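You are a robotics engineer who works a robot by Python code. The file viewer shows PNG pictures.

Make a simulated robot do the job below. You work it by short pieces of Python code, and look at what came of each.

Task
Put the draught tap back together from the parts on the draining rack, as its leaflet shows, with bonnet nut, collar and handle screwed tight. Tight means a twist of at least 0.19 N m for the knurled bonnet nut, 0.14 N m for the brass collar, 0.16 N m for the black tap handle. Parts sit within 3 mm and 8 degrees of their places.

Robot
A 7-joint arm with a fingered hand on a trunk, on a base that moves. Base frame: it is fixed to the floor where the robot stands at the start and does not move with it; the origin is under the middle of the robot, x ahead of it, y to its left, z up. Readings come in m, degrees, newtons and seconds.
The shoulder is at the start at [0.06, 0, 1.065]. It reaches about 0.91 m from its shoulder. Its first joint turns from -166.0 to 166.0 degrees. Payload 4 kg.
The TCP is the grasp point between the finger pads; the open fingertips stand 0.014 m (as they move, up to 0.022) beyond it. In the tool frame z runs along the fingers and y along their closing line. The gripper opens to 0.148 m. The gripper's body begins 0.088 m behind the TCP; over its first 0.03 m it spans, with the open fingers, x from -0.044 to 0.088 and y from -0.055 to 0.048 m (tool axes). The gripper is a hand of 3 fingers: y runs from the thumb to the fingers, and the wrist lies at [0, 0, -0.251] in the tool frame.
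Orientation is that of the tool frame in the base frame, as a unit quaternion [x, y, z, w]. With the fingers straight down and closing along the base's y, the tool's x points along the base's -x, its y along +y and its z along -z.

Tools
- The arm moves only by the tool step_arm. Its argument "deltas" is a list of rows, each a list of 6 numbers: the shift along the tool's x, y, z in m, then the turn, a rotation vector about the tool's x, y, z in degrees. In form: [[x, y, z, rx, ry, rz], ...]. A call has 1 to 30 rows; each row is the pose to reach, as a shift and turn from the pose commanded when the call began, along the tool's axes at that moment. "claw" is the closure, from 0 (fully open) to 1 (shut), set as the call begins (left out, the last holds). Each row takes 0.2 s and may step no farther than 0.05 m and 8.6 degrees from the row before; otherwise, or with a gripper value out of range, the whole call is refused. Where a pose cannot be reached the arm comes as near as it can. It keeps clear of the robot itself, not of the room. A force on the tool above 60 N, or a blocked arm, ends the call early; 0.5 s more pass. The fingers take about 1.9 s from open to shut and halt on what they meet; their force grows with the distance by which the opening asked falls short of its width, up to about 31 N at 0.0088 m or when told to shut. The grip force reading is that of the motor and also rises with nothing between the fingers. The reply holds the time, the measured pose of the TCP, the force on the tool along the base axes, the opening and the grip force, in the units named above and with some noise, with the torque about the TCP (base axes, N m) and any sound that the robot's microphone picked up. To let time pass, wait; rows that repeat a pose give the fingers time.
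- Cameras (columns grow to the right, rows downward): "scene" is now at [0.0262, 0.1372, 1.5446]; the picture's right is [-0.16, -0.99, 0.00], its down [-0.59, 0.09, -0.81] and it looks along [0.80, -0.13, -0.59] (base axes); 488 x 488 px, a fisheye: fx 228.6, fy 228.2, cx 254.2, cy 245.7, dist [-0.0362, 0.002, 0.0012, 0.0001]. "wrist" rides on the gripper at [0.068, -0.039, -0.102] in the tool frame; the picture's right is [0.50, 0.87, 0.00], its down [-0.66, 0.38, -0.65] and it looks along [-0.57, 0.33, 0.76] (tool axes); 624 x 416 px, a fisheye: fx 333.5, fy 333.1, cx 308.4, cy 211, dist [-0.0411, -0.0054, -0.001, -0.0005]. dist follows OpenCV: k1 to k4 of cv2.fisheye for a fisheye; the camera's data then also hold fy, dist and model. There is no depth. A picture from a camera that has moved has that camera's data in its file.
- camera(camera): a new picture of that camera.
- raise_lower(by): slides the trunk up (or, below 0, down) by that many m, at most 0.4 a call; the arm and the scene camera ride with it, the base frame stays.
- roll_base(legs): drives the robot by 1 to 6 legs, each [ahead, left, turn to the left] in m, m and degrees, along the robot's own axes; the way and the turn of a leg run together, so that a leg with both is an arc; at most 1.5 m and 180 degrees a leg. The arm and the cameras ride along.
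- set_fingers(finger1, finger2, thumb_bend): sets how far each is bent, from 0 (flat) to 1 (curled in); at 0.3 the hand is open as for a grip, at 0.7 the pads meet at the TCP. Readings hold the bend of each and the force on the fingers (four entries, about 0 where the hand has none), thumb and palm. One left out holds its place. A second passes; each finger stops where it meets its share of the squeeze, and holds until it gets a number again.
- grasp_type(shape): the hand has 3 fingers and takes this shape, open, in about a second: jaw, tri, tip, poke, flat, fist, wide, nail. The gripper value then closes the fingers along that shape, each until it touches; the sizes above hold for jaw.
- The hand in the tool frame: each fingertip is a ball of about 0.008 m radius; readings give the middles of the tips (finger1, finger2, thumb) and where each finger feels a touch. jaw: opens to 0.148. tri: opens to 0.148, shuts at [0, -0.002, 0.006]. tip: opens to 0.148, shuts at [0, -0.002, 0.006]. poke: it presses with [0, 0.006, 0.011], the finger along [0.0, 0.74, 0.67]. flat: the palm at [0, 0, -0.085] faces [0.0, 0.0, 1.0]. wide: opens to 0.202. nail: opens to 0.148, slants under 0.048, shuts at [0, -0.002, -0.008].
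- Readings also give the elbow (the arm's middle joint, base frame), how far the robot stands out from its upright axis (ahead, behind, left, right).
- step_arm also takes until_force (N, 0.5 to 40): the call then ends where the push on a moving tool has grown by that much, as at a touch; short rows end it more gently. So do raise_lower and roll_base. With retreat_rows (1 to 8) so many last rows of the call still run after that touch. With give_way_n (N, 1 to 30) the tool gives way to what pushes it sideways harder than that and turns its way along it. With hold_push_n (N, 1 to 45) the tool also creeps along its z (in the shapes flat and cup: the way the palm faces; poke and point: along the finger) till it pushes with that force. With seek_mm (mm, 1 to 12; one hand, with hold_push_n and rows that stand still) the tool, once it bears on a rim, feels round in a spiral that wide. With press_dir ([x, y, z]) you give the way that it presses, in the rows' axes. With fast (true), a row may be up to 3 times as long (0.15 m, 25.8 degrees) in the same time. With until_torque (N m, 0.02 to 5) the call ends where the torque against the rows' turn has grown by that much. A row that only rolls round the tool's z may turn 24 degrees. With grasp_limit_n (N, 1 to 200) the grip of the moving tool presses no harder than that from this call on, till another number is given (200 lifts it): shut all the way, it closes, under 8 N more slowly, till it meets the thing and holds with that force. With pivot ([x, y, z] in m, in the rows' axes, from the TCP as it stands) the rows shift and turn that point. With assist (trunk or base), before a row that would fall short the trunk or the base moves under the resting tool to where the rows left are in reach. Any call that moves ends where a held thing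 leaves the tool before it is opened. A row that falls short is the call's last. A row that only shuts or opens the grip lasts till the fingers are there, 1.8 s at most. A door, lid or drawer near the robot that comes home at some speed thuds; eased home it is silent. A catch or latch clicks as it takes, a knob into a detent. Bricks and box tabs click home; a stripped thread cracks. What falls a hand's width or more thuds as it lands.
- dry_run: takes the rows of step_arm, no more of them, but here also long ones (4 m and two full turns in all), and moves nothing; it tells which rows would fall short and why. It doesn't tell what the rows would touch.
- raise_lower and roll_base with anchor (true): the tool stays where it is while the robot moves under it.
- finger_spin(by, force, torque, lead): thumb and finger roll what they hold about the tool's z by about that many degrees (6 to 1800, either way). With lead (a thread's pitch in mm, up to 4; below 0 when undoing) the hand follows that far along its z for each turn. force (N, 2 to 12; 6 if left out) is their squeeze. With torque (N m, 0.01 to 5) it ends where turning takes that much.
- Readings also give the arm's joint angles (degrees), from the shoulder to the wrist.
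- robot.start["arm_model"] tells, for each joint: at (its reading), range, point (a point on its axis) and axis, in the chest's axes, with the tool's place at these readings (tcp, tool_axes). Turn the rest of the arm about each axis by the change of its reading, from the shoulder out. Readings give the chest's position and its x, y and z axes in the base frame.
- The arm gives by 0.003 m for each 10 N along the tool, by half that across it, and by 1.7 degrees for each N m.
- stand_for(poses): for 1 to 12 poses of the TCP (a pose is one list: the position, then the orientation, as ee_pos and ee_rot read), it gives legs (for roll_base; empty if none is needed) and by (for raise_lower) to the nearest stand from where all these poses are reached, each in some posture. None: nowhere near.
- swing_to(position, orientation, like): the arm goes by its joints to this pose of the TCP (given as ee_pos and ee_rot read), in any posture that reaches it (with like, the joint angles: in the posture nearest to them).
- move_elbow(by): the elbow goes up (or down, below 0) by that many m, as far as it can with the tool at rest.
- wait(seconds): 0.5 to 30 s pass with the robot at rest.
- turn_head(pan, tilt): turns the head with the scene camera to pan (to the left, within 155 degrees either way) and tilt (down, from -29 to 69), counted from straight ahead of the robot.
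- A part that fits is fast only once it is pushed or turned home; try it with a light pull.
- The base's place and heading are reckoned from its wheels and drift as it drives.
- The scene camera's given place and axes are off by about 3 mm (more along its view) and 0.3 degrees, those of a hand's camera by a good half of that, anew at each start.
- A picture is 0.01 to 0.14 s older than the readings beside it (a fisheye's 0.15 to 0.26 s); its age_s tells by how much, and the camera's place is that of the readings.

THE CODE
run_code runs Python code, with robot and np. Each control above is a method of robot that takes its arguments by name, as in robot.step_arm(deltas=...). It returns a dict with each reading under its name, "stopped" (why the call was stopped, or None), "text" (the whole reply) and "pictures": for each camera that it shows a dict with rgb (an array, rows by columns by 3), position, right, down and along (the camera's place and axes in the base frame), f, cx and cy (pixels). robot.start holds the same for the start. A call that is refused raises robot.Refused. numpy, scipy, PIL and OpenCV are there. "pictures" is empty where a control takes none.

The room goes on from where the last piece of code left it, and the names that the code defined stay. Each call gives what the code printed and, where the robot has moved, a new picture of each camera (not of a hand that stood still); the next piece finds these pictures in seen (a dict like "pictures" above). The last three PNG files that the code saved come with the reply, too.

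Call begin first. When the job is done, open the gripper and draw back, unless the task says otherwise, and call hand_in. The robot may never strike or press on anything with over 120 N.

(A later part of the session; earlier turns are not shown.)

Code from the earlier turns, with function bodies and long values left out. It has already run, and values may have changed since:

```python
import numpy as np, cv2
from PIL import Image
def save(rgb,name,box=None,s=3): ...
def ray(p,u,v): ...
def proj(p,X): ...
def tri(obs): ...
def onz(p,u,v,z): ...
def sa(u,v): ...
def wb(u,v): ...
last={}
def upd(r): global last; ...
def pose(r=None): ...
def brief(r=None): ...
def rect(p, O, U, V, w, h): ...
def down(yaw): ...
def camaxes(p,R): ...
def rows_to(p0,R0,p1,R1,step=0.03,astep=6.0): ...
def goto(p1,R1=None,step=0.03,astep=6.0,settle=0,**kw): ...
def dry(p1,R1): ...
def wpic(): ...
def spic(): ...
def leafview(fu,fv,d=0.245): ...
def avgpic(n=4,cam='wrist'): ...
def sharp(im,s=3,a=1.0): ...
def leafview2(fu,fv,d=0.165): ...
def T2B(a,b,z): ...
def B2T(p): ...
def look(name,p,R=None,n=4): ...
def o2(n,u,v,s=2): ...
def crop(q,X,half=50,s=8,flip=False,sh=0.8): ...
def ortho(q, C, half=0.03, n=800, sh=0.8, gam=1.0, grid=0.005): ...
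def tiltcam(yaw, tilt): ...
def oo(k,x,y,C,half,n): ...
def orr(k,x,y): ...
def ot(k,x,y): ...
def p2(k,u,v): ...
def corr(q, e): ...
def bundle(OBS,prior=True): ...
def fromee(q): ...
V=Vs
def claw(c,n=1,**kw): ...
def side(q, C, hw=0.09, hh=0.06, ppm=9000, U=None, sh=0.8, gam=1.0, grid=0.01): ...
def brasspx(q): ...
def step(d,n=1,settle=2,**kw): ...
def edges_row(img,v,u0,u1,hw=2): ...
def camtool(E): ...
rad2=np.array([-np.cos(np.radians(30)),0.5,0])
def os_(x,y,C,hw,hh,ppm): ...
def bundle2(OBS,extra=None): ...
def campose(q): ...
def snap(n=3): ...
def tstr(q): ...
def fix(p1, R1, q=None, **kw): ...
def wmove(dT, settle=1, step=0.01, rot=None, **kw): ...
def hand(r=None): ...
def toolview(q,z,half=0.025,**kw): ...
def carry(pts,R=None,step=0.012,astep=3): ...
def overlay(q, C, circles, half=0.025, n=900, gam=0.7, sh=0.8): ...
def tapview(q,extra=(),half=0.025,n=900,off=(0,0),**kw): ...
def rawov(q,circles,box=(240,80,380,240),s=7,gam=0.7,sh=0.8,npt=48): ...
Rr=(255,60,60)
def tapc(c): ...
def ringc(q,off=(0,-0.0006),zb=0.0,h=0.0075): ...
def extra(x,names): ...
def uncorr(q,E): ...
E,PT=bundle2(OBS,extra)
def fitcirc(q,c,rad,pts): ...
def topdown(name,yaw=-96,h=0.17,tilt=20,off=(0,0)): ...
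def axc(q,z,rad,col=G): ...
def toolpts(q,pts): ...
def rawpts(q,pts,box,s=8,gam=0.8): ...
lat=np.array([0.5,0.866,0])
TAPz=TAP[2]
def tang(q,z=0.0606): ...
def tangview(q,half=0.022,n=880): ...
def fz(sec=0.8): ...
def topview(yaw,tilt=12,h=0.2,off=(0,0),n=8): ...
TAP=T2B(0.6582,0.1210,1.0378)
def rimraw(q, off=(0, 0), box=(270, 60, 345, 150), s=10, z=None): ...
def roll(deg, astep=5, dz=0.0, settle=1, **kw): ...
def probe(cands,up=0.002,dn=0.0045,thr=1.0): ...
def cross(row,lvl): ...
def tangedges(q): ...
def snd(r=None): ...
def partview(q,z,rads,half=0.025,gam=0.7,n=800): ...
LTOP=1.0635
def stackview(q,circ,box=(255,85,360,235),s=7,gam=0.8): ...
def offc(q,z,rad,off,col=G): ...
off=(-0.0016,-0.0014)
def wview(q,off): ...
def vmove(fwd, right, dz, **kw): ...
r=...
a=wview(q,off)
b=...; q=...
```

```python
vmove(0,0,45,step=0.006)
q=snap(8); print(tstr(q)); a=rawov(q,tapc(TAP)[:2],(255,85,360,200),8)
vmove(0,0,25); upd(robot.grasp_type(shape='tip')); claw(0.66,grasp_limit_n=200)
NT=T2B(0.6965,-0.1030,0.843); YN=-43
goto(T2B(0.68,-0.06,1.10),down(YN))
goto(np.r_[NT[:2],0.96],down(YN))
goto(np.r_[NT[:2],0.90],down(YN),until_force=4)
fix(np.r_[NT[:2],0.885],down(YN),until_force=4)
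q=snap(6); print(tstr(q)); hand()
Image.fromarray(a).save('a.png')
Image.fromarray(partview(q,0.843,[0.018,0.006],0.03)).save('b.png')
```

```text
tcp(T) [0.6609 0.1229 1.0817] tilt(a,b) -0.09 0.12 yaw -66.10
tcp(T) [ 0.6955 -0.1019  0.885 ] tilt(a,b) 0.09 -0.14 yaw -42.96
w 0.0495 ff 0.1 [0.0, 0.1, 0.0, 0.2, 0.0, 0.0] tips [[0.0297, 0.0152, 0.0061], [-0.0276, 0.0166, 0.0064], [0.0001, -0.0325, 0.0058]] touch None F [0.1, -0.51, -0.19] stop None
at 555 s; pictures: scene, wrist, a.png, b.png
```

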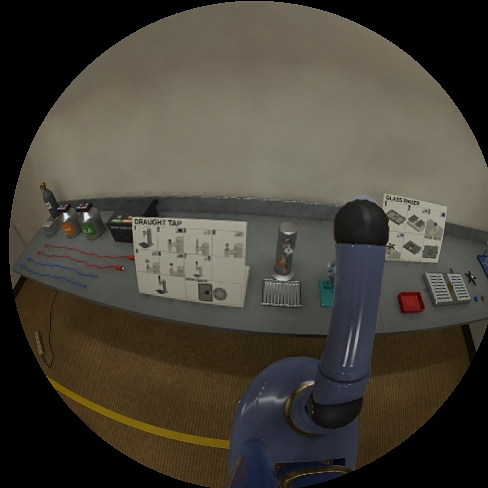

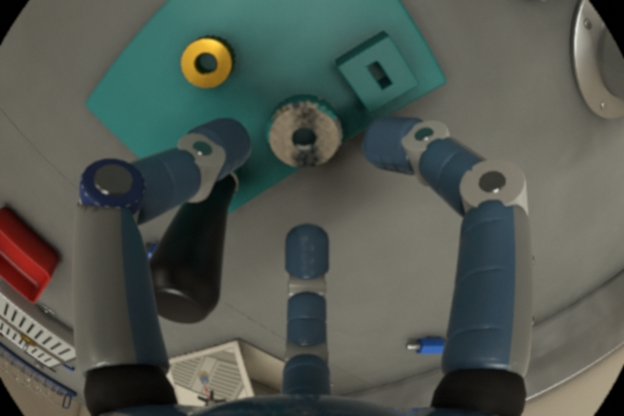

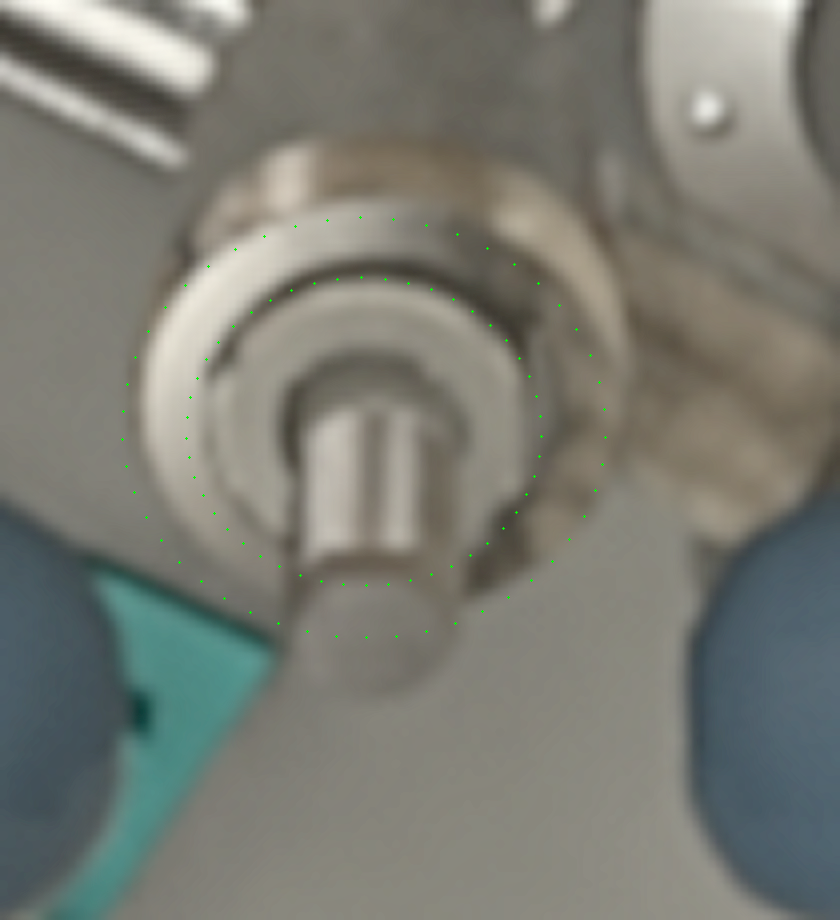

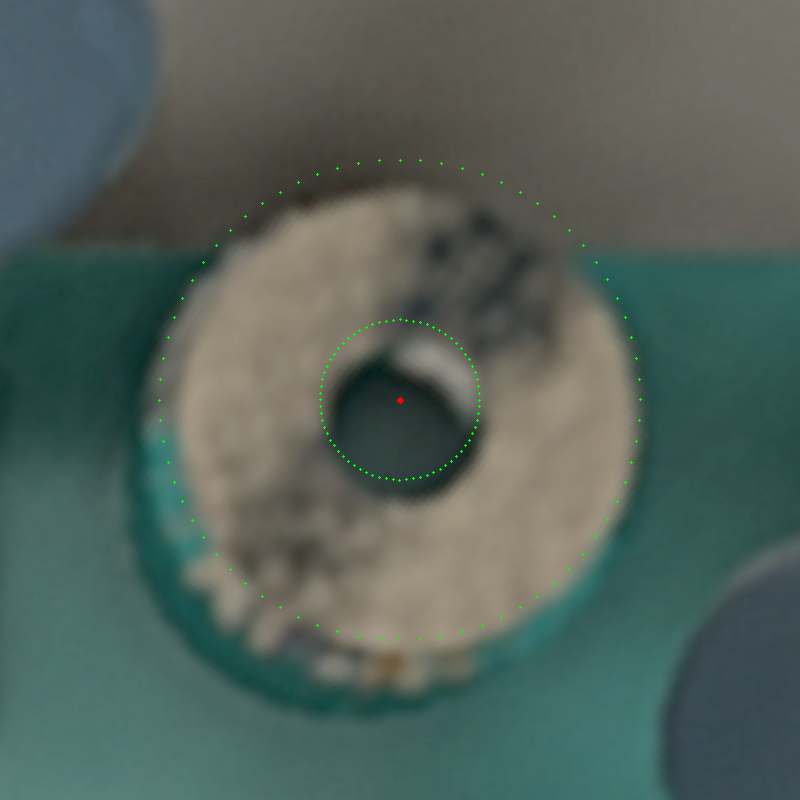

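```python
Image.fromarray(ortho(q,T2B(0.69,-0.085,0.8425),0.06,n=960,grid=0.01,gam=0.8)).save('a.png')
NTc=B2T(axc(q,0.843,0)[0])+[-0.0013,-0.0004,0]; print(NTc)
# handle top from earlier views
X,e=tri([(corr(V[k],E),*orr(k,x,y)[1:]) for k,x,y in [('r180',814,419),('r270',648,222)]]); print(B2T(X),e)
X=onz(q,185,298,0.923); print(B2T(X))
```

```text
[ 0.6943 -0.1024  0.843 ]
[ 0.6891 -0.1595  0.9166] [0.68, 0.68]
[ 0.684  -0.1486  0.923 ]
at 555 s; pictures: a.png
```

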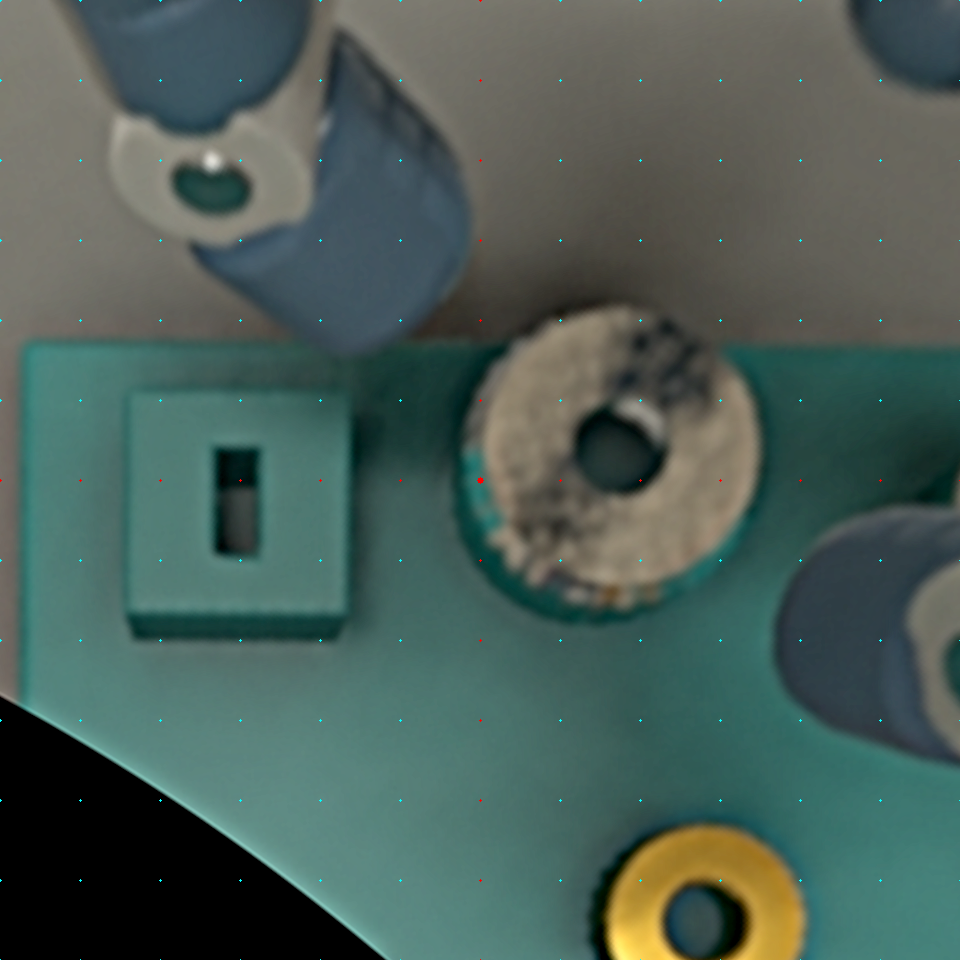

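```python
claw(0.71); hand()
wmove([-0.001,-0.0004,0.0],rot=[0,0,-27],until_force=2.5); brief()
wmove([0,0,-0.02],step=0.003,until_force=2.5); brief()
q=snap(6); print(tstr(q)); hand()
Image.fromarray(partview(q,0.843,[0.018,0.006],0.04)).save('b.png')
```

```text
w 0.0436 ff 0.1 [0.1, 0.0, 0.0, 0.0, 0.0, 0.0] tips [[0.0259, 0.0137, 0.006], [-0.0255, 0.0142, 0.0051], [0.0004, -0.0288, 0.0064]] touch None F [-0.32, -0.03, -0.12] stop None
t 558.4 pos [0.6755, 0.1893, 0.8849] rot [0.573, 0.819, -0.001, 0.001] F [-0.3, 0.6, 0.2] T [0.03, -0.01, 0.0] w 0.0432 ff 0.2 stop None
t 560.2 pos [0.6775, 0.1887, 0.8641] rot [0.573, 0.82, -0.002, 0.001] F [0.1, -0.3, -1.0] T [-0.05, -0.01, 0.0] w 0.0432 ff 0.0 stop None
tcp(T) [ 0.6951 -0.1023  0.8634] tilt(a,b) 0.01 -0.09 yaw -69.97
w 0.0432 ff 0.0 [0.0, 0.0, 0.0, 0.0, 0.0, 0.1] tips [[0.0249, 0.0138, 0.0052], [-0.0255, 0.0139, 0.0063], [0.0004, -0.0288, 0.0064]] touch None F [0.03, 0.04, 0.06] stop None
at 561 s; pictures: scene, wrist, b.png
```

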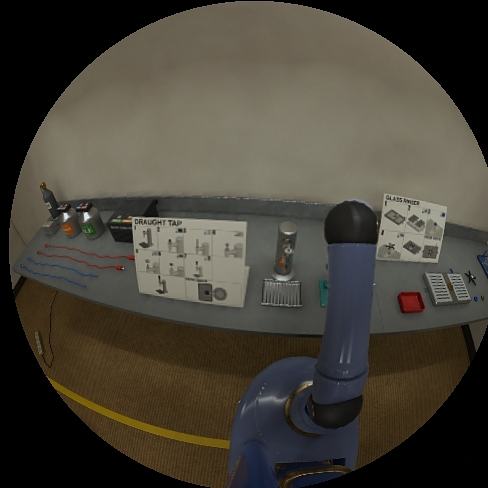

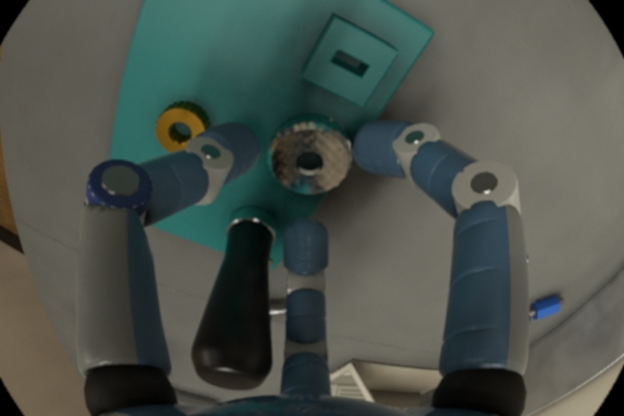

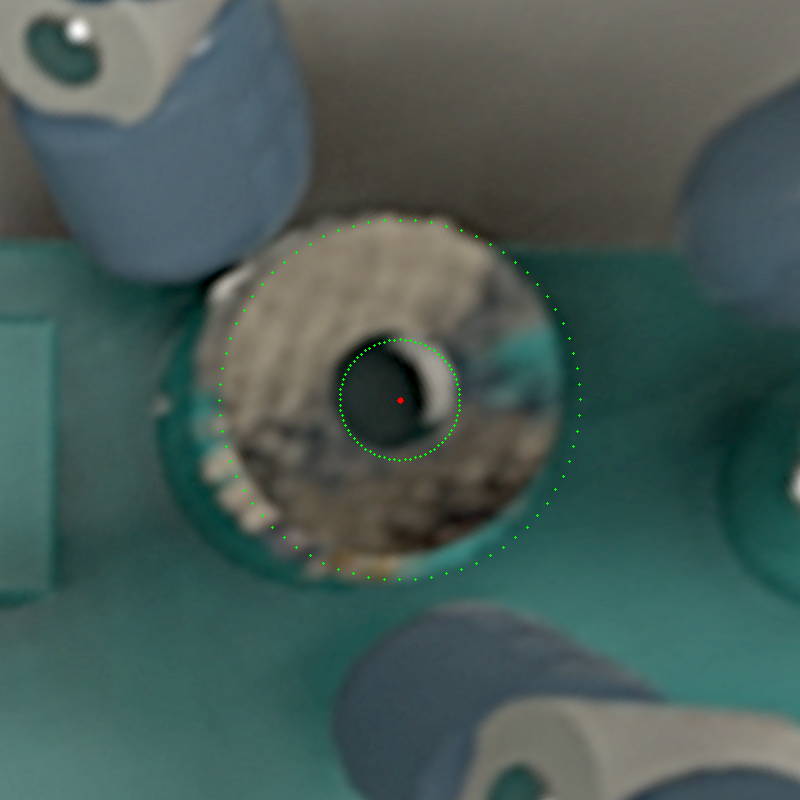

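```python
wmove([0.0012,0.0008,-0.004],step=0.002,until_force=2.5)
r=wmove([0,0,-0.017],step=0.001,until_force=2.5); brief(); hand()
q=snap(4); print(tstr(q))
Image.fromarray(partview(q,0.843,[0.018,0.006],0.04)).save('a.png')
```

```text
t 565.7 pos [0.6775, 0.1919, 0.8443] rot [0.573, 0.82, -0.001, 0.001] F [-0.2, -0.3, -0.5] T [-0.01, 0.01, 0.01] w 0.0432 ff 0.0 stop None
w 0.0432 ff 0.0 [0.0, 0.0, 0.0, 0.1, 0.0, 0.0] tips [[0.0249, 0.0138, 0.0052], [-0.0255, 0.0139, 0.0063], [0.0004, -0.0288, 0.0064]] touch None F [-0.2, -0.3, -0.5] stop None
tcp(T) [ 0.695  -0.1016  0.844 ] tilt(a,b) 0.02 -0.18 yaw -69.96
at 566 s; pictures: scene, wrist, a.png
```

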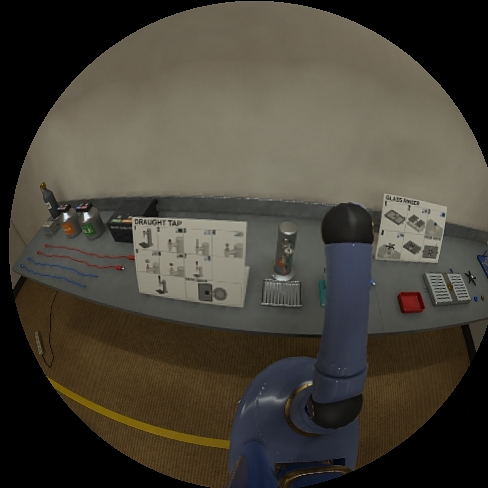

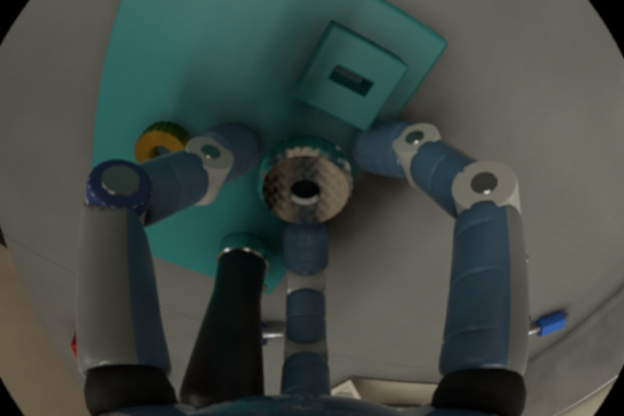

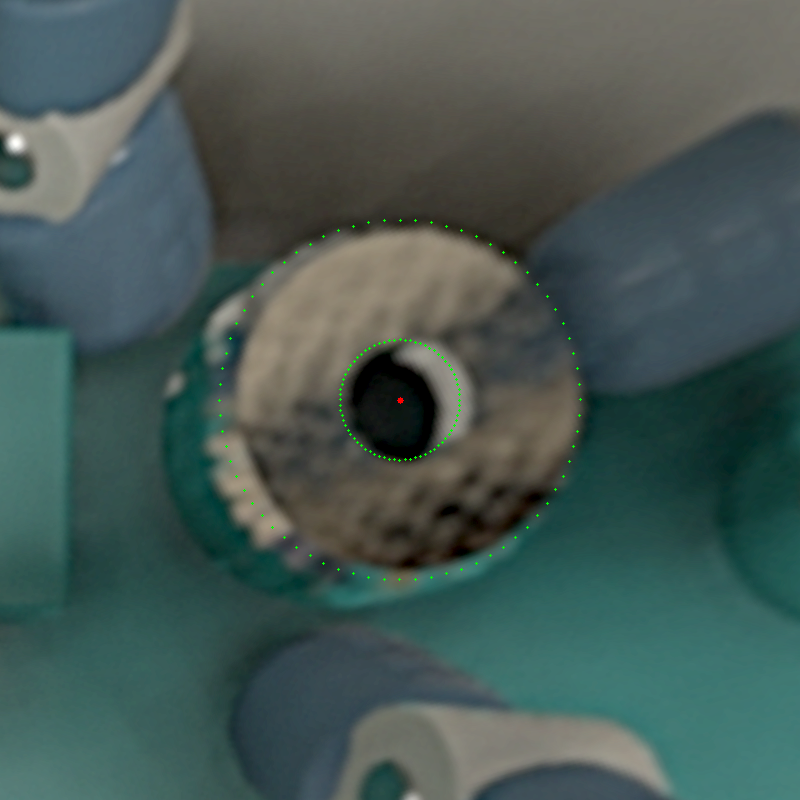

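```python
r=claw(1.0,n=4,grasp_limit_n=10); hand()
q0=snap(4); hand(); print(tstr(q0)); ZN=q0['tcp'][0][2]
wmove([0,0,0.012],step=0.003); hand()
upd(robot.wait(seconds=2))
q1=snap(4); hand()
Image.fromarray(np.hstack([partview(q,q['tcp'][0][2]-0.001,[0.018,0.006],0.03) for q in (q0,q1)])).save('a.png')
```

```text
w 0.0341 ff 6.8 [6.0, 5.6, 0.1, 0.1, 6.1, 0.1] tips [[0.0198, 0.0119, 0.005], [-0.0221, 0.0124, 0.0061], [-0.0001, -0.0236, 0.0057]] touch [[0.0158, 0.0086, 0.0061], [-0.0173, 0.0091, 0.006], [-0.0004, -0.0189, 0.0066]] F [-0.06, 0.1, -0.02] stop None
w 0.0341 ff 6.9 [6.0, 5.7, 0.0, 0.0, 6.2, 0.1] tips [[0.0198, 0.0119, 0.005], [-0.0221, 0.0124, 0.0061], [-0.0001, -0.0236, 0.0057]] touch [[0.0154, 0.0086, 0.0068], [-0.0165, 0.0093, 0.0066], [0.0002, -0.0194, 0.0057]] F [0.09, 0.64, -0.01] stop None
tcp(T) [ 0.695  -0.1016  0.8439] tilt(a,b) 0.02 -0.18 yaw -69.96
w 0.0341 ff 7.2 [6.0, 5.6, 0.0, 0.0, 6.2, 0.0] tips [[0.0198, 0.0119, 0.005], [-0.0221, 0.0124, 0.0061], [-0.0001, -0.0236, 0.0057]] touch [[0.0161, 0.0085, 0.0065], [-0.0172, 0.0088, 0.0063], [0.0, -0.0195, 0.0063]] F [-0.8, 0.0, -0.9] stop None
w 0.0354 ff 10.2 [7.6, 8.2, 0.0, 0.0, 8.3, 0.0] tips [[0.0199, 0.0119, 0.0063], [-0.0216, 0.0117, 0.0045], [-0.0002, -0.0239, 0.0045]] touch [[0.0159, 0.0086, 0.0059], [-0.0172, 0.0088, 0.005], [0.0004, -0.0193, 0.0049]] F [-0.11, -0.02, -0.65] stop None
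at 572 s; pictures: scene, wrist, a.png
```

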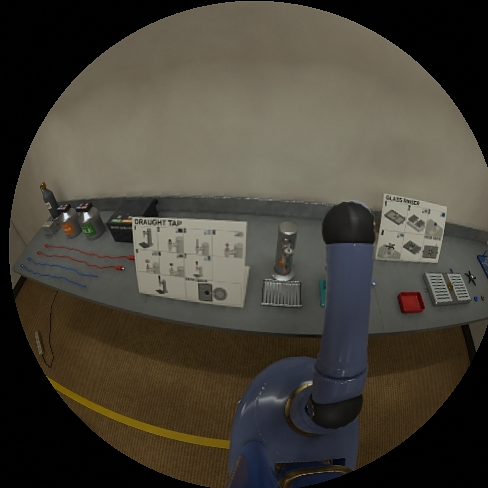

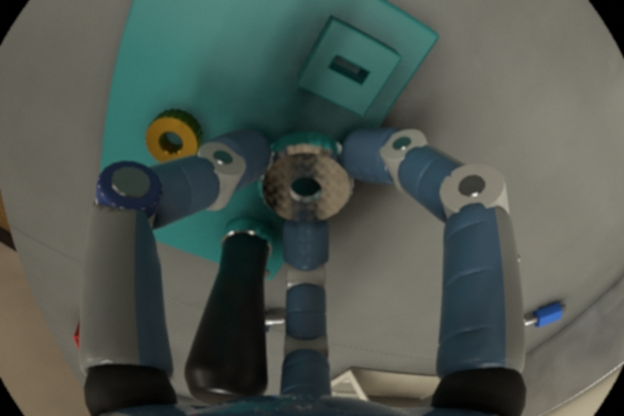

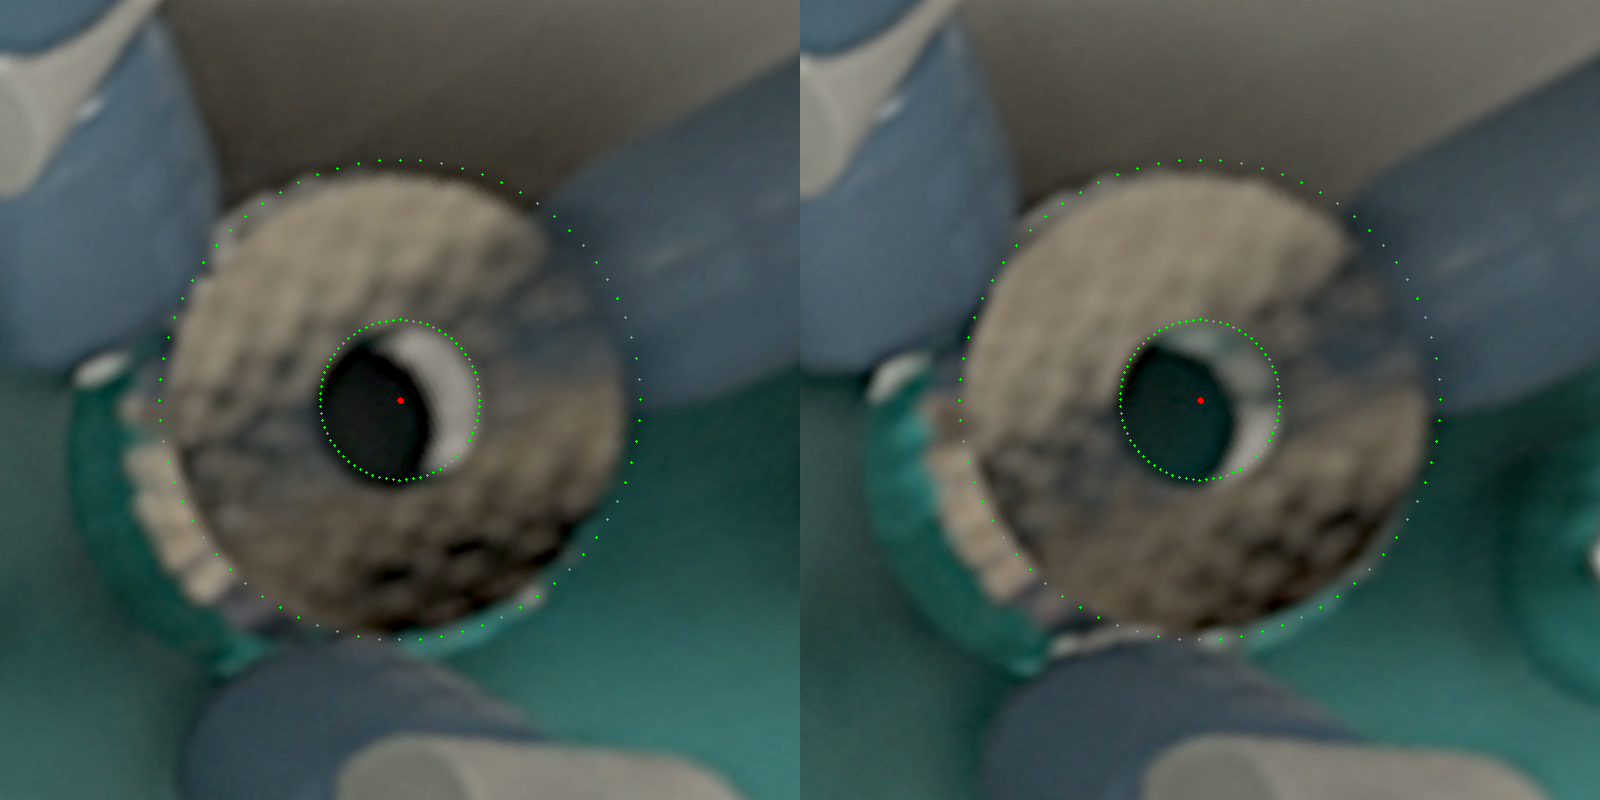

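```python
r=wmove([0,0,0.10],step=0.008); hand()
ok=carry([T2B(0.68,-0.04,1.11)],down(-70),step=0.015)
if ok: ok=carry([np.r_[TAP[:2],1.12]],down(-66),step=0.015); hand()
fix(np.r_[TAP[:2],1.112],down(-66))
off=(-0.0003,0.0002)
def nview(q,off=off,box=(245,75,370,235),s=6):
    zt=q['tcp'][0][2]
    return stackview(q,[offc(q,zt-0.001,0.006,off,Rr),offc(q,zt-0.0153,0.018,off,Rr),offc(q,LTOP,0.004,off),offc(q,TAPz,0.0108,off),offc(q,TAPz,0.015,off)],box=box,s=s)
q=snap(8); print(tstr(q)); a=nview(q)
vmove(0,0,-17,step=0.003,until_force=2.5)
q=snap(8); print(tstr(q)); b=nview(q)
Image.fromarray(np.hstack([a,b])).save('a.png')
```

```text
w 0.0358 ff 10.5 [8.1, 8.3, 0.1, 0.1, 8.8, 0.0] tips [[0.0202, 0.0116, 0.0048], [-0.0216, 0.0117, 0.0045], [-0.0002, -0.0239, 0.0045]] touch [[0.016, 0.0096, 0.0047], [-0.0173, 0.0087, 0.0047], [-0.0003, -0.0191, 0.0046]] F [-0.2, 0.0, -0.2] stop None
w 0.0351 ff 9.9 [8.1, 9.0, 0.0, 0.0, 9.2, 0.0] tips [[0.0205, 0.0121, 0.0058], [-0.0209, 0.0103, 0.0052], [-0.0002, -0.0239, 0.0045]] touch [[0.0161, 0.0086, 0.0061], [-0.0171, 0.0093, 0.0048], [0.0002, -0.019, 0.0049]] F [0.5, -0.5, -0.2] stop None
tcp(T) [0.6585 0.1203 1.1116] tilt(a,b) -0.16 -0.22 yaw -65.94
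tcp(T) [0.6586 0.1206 1.0933] tilt(a,b) -0.21 -0.21 yaw -65.85
at 584 s; pictures: scene, wrist, a.png
```

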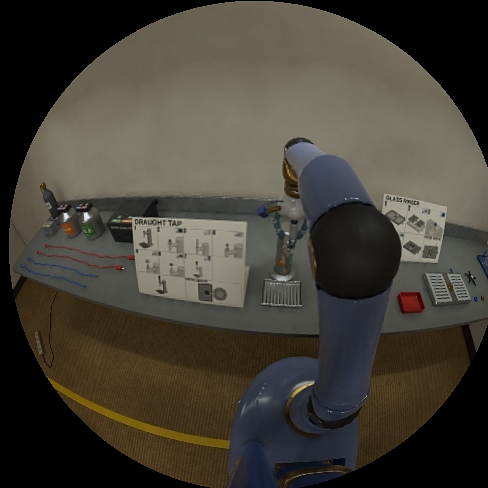

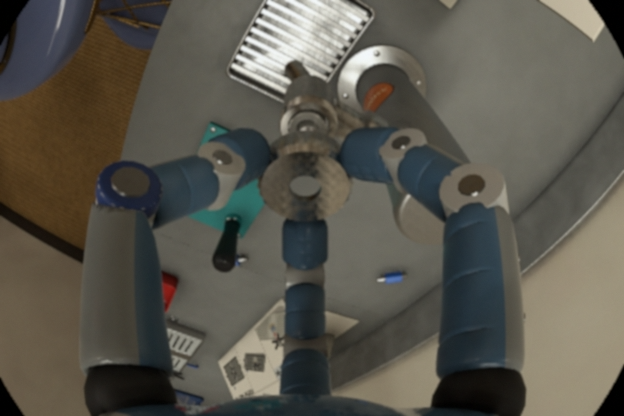

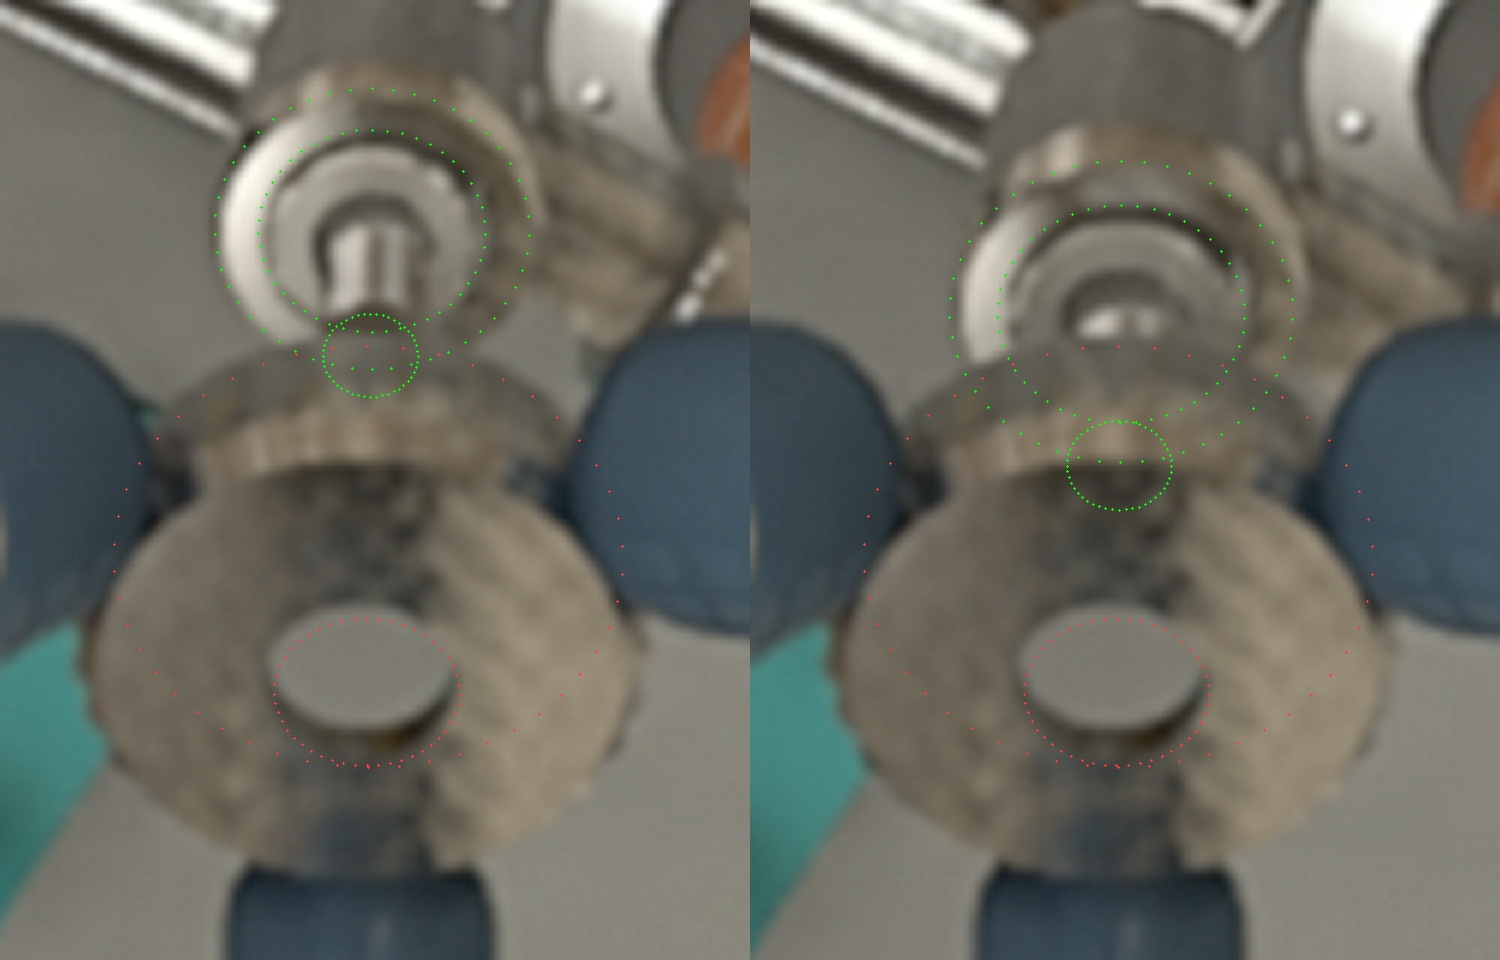

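```python
vmove(0.6,1.2,-15,step=0.002,until_force=2.5)
q=snap(6); print(tstr(q)); a=nview(q)
r=vmove(0,0,-18,step=0.001,until_force=2.2); print(r['stopped'],fz())
q=snap(6); print(tstr(q)); b=nview(q); hand()
Image.fromarray(np.hstack([a,b])).save('a.png')
```

```text
tcp(T) [0.6605 0.1193 1.079 ] tilt(a,b) -0.31 -0.18 yaw -65.98
None [-0.1   0.19 -0.28]
tcp(T) [0.6597 0.1208 1.0608] tilt(a,b) -0.17 -0.23 yaw -65.91
w 0.0354 ff 10.1 [8.6, 8.8, 0.1, 0.1, 9.4, 0.0] tips [[0.0204, 0.0116, 0.006], [-0.0222, 0.0103, 0.0044], [0.0001, -0.0253, 0.0052]] touch [[0.0154, 0.0081, 0.0048], [-0.0176, 0.0079, 0.0042], [0.0006, -0.0191, 0.0049]] F [-0.06, -0.33, -0.36] stop None
at 592 s; pictures: scene, wrist, a.png
```

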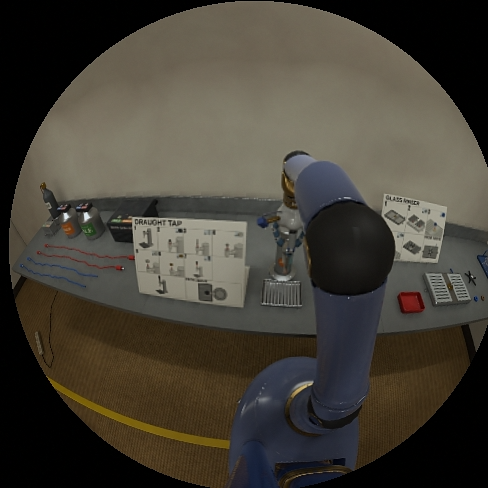

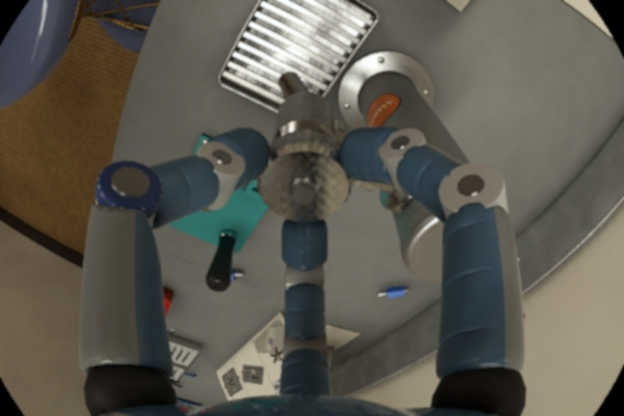

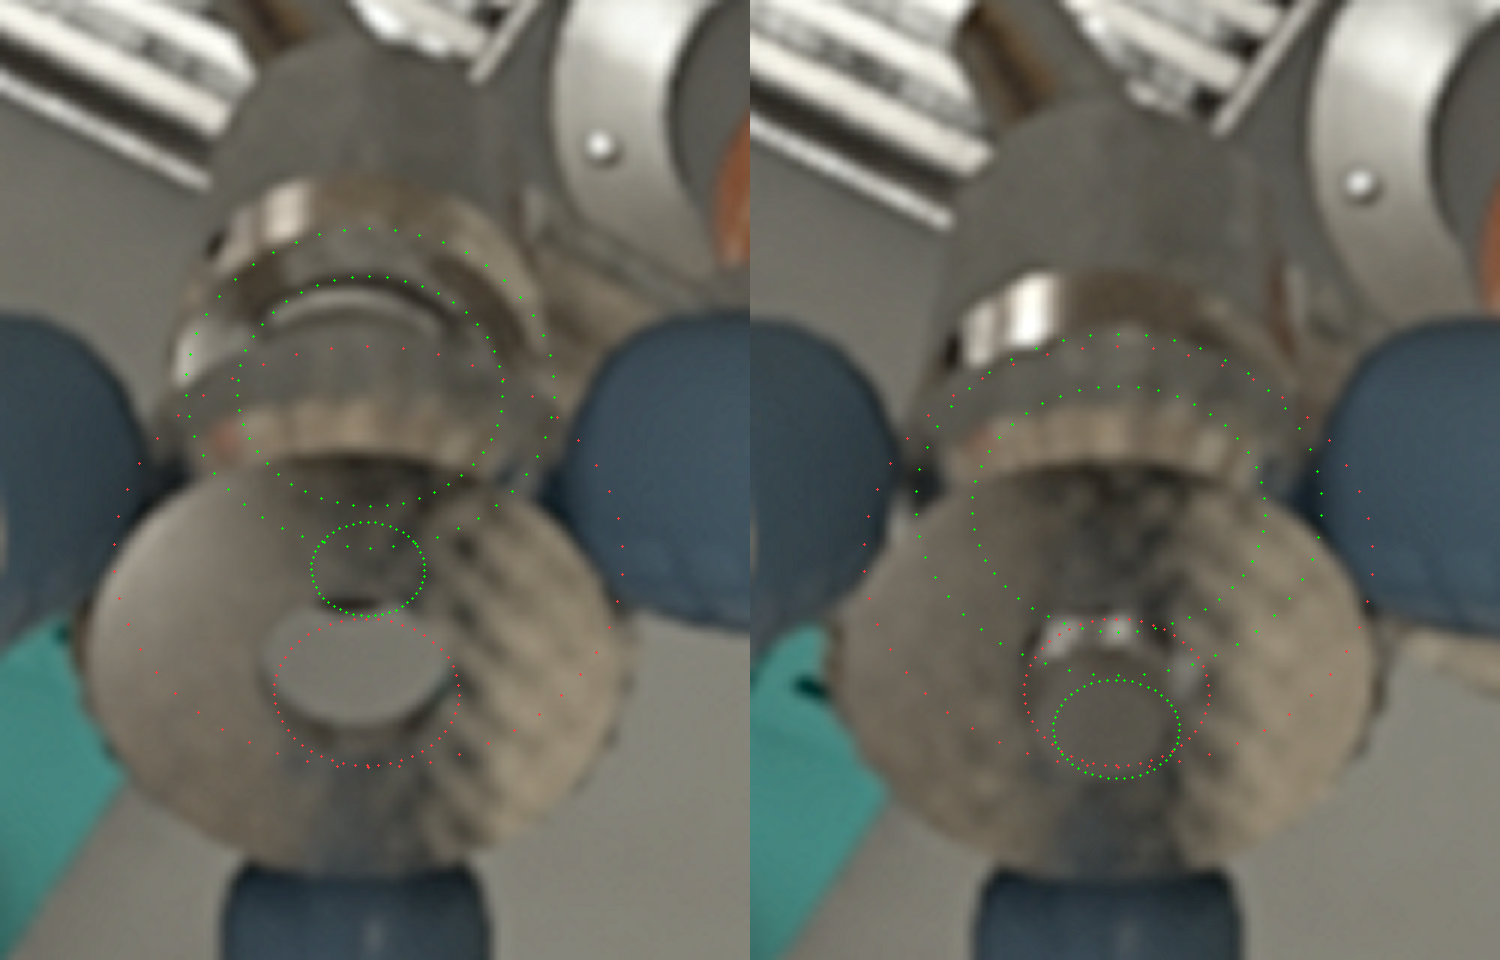

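```python
r=vmove(0,0,-16,step=0.0006,until_force=3); print(r['stopped'],snd(),fz()); brief()
q=snap(6); print(tstr(q)); b=nview(q,box=(245,95,370,255)); hand()
print([l for l in last['text'].split('\n') if 'joint' in l])
Image.fromarray(b).save('a.png')
```

```text
stopped in row 17: the force on the tool changed by as much as was asked; the commanded pose now lies on the row's line, as far along as the tool got [] [-0.23 -0.44  1.56]
t 597.2 pos [0.5532, 0.3797, 1.0515] rot [0.544, 0.839, -0.003, 0.001] F [-0.4, -0.8, -0.2] T [0.01, -0.02, -0.02] w 0.0355 ff 10.3 stop None
tcp(T) [0.6605 0.1199 1.052 ] tilt(a,b) -0.09 -0.13 yaw -65.98
w 0.0355 ff 9.3 [9.0, 8.6, 0.1, 0.1, 9.6, 0.1] tips [[0.0199, 0.0111, 0.0052], [-0.022, 0.012, 0.0049], [0.0001, -0.0253, 0.0052]] touch [[0.016, 0.0079, 0.0047], [-0.0171, 0.0084, 0.0049], [0.0, -0.0197, 0.0045]] F [0.15, -0.46, 1.35] stop None
['joint angles: [-40.4, 19.7, -35.5, 92.5, 11.7, 71.8, 2.8]']
at 598 s; pictures: scene, wrist, a.png
```

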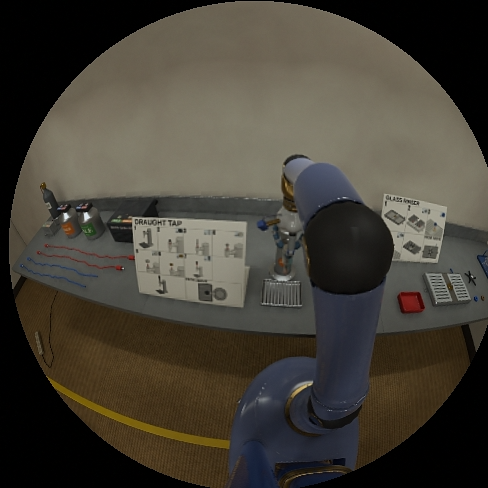

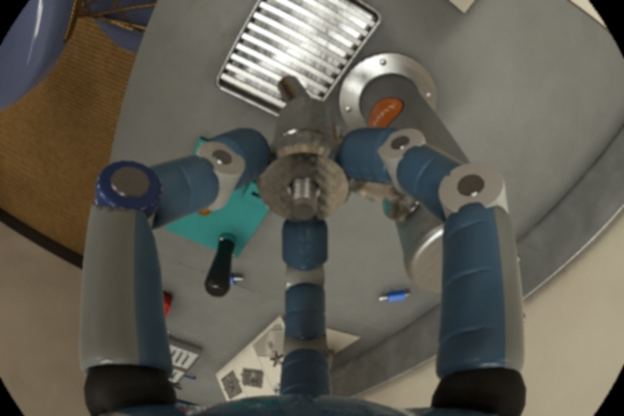

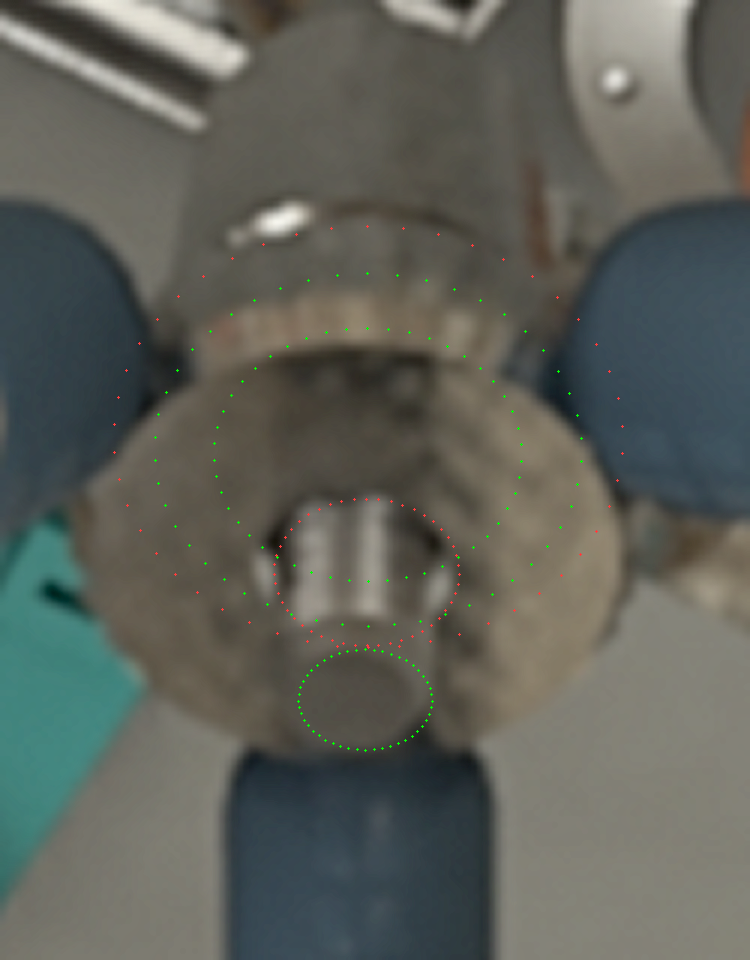

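```python
def tq(n=6):
    T=[];F=[]
    for _ in range(n):
        r=upd(robot.step_arm(deltas=[[0,0,0,0,0,0]])); T.append(r['ft_torque']);F.append(r['contact_force'])
    return np.round(np.mean(T,0),3),np.round(B2T(np.mean(F,0)),1)
def st(tag=''):
    r=last; print(tag,'z',r['ee_pos'][2],'j7',r['joint angles'][6],'T',r['ft_torque'],'F',r['contact_force'],'w',r['gripper_width'],r['finger forces'],snd(r),r['stopped'])
vmove(0,-0.5,0,step=0.001)
for k in range(2):
    r=roll(-70,astep=7,hold_push_n=3,until_torque=0.12); st('back')
    if r['stopped']: break
q=snap(6); print(tstr(q)); Image.fromarray(nview(q,box=(245,95,370,255))).save('a.png')
```

```text
back z 1.0514 j7 -9.2 T [-0.01, 0.02, -0.18] F [0.5, -0.2, 0.3] w 0.0353 [10.5, 7.2, 0.1, 0.1, 9.8, 0.0] [] stopped in row 4: the torque grew by the amount asked; the commanded pose is now the measured one
tcp(T) [0.6599 0.1205 1.0536] tilt(a,b) -0.07 -0.35 yaw -52.94
at 600 s; pictures: scene, wrist, a.png
```

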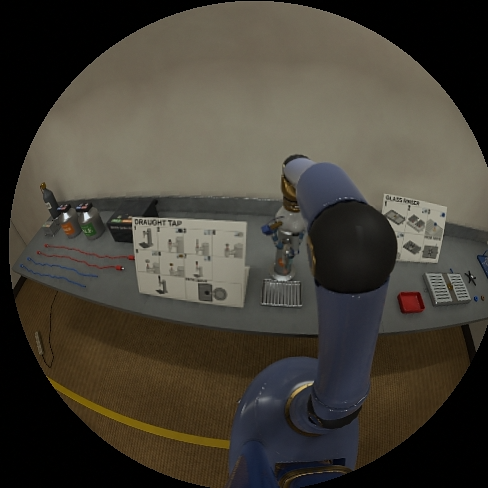

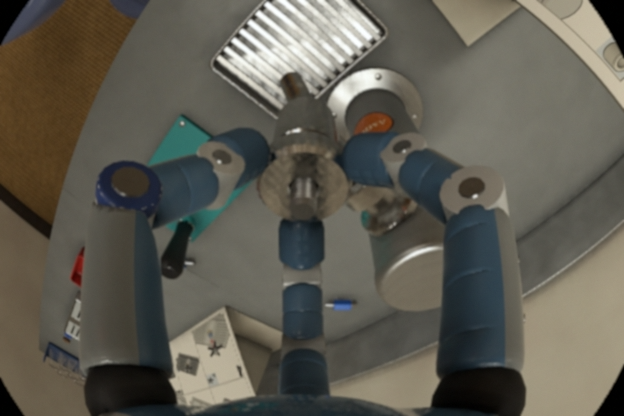

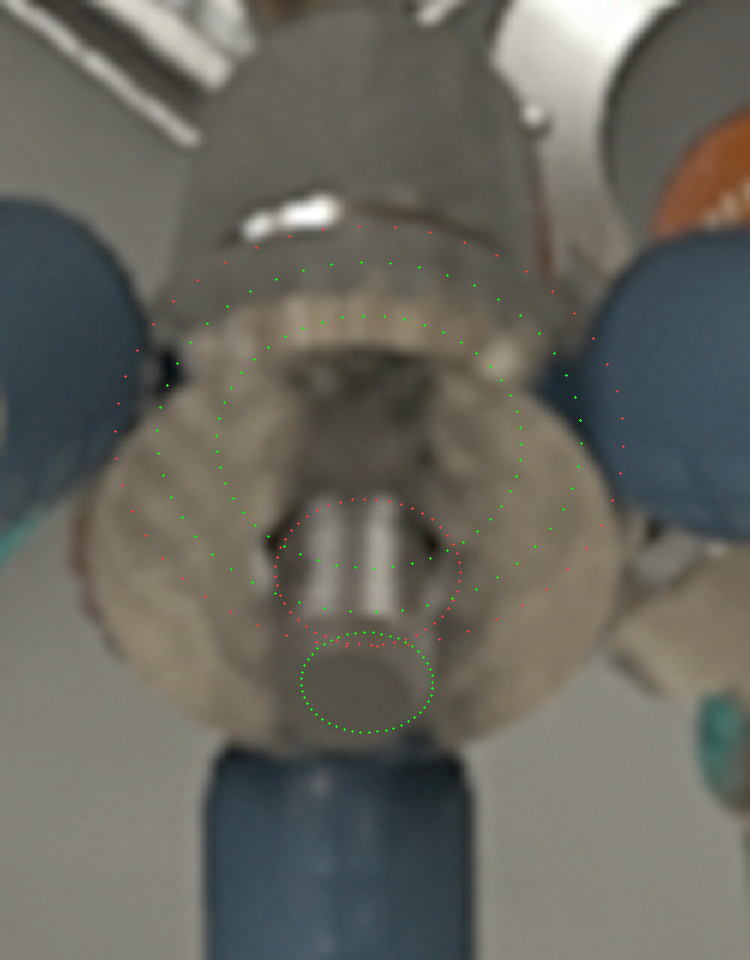

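```python
print(tq())
r=roll(12,astep=3); st('fwd'); print(tq())
r=roll(20,astep=3,until_torque=0.1); st('fwd'); print(tq())
q=snap(6); print(tstr(q)); Image.fromarray(nview(q,box=(245,95,370,255))).save('a.png')
```

```text
(array([-0.008, -0.012, -0.1  ]), array([-1.6, -1.1,  0.9]))
fwd z 1.0516 j7 2.1 T [0.01, 0.0, 0.06] F [-3.5, 0.4, 1.1] w 0.0346 [6.8, 7.2, 0.0, 0.0, 4.7, 0.1] [] None
(array([ 0.003, -0.01 ,  0.033]), array([-3.2,  1.9,  0.8]))
fwd z 1.0515 j7 21.1 T [-0.03, 0.02, 0.04] F [-4.3, -0.3, 0.7] w 0.0341 [8.5, 10.0, 0.0, 0.0, 6.6, 0.0] [] None
(array([0.007, 0.03 , 0.015]), array([-3.6,  1.9,  0.8]))
tcp(T) [0.6586 0.1199 1.0521] tilt(a,b) -0.08 -0.41 yaw -84.79
at 610 s; pictures: scene, wrist, a.png
```

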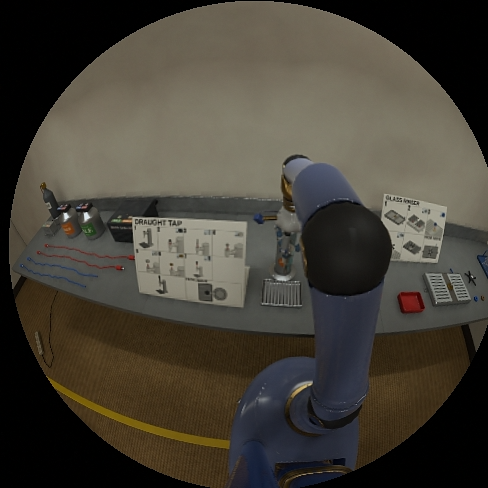

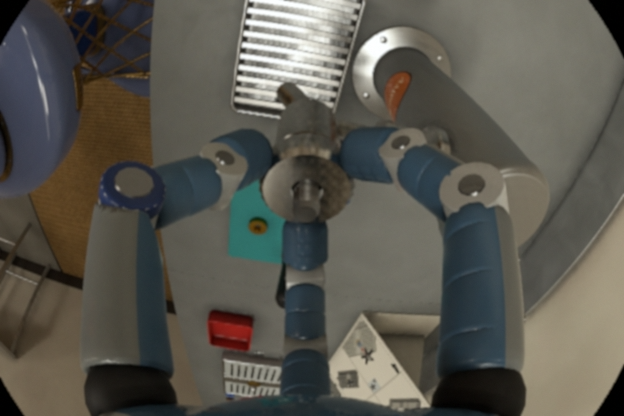

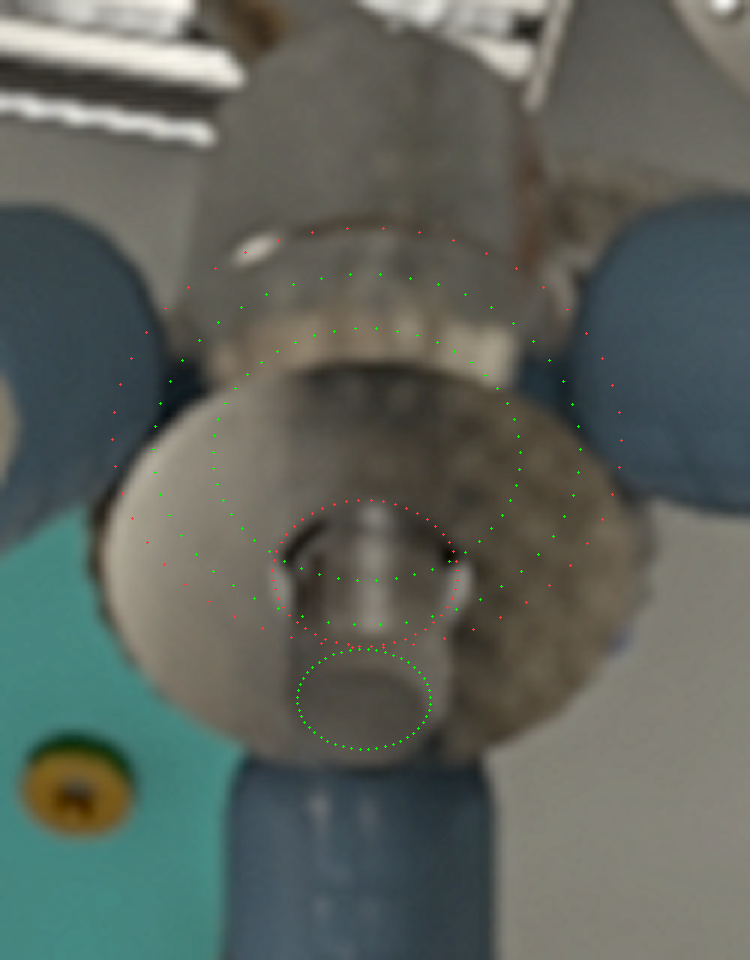

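```python
f=fz(); print(f)
wmove([-0.0006,0.0003,0],step=0.001); f=fz(); print(f); hand()
r=roll(60,astep=5,dz=0.0003,until_torque=0.1); st('fwd'); print(tq())
q=snap(6); print(tstr(q)); Image.fromarray(nview(q,box=(245,95,370,255))).save('a.png')
```

```text
[-3.46  2.07  0.79]
[-1.97  0.39  0.76]
w 0.0347 ff 10.1 [9.1, 10.7, 0.1, 0.0, 5.3, 0.0] tips [[0.021, 0.0119, 0.0058], [-0.0218, 0.0122, 0.0054], [-0.0001, -0.0231, 0.0039]] touch [[0.0163, 0.0101, 0.0061], [-0.0168, 0.0101, 0.0045], [-0.0006, -0.0175, 0.0054]] F [-1.96, -0.45, 0.76] stop None
fwd z 1.0519 j7 76.9 T [0.01, -0.01, 0.05] F [1.1, 1.9, 0.5] w 0.0343 [8.3, 8.9, 0.0, 0.0, 4.8, 0.1] [] None
(array([ 0.018, -0.013,  0.063]), array([1.8, 0.6, 0.4]))
tcp(T) [0.6591 0.122  1.052 ] tilt(a,b) -0.08 -0.35 yaw -144.79
at 618 s; pictures: scene, wrist, a.png
```

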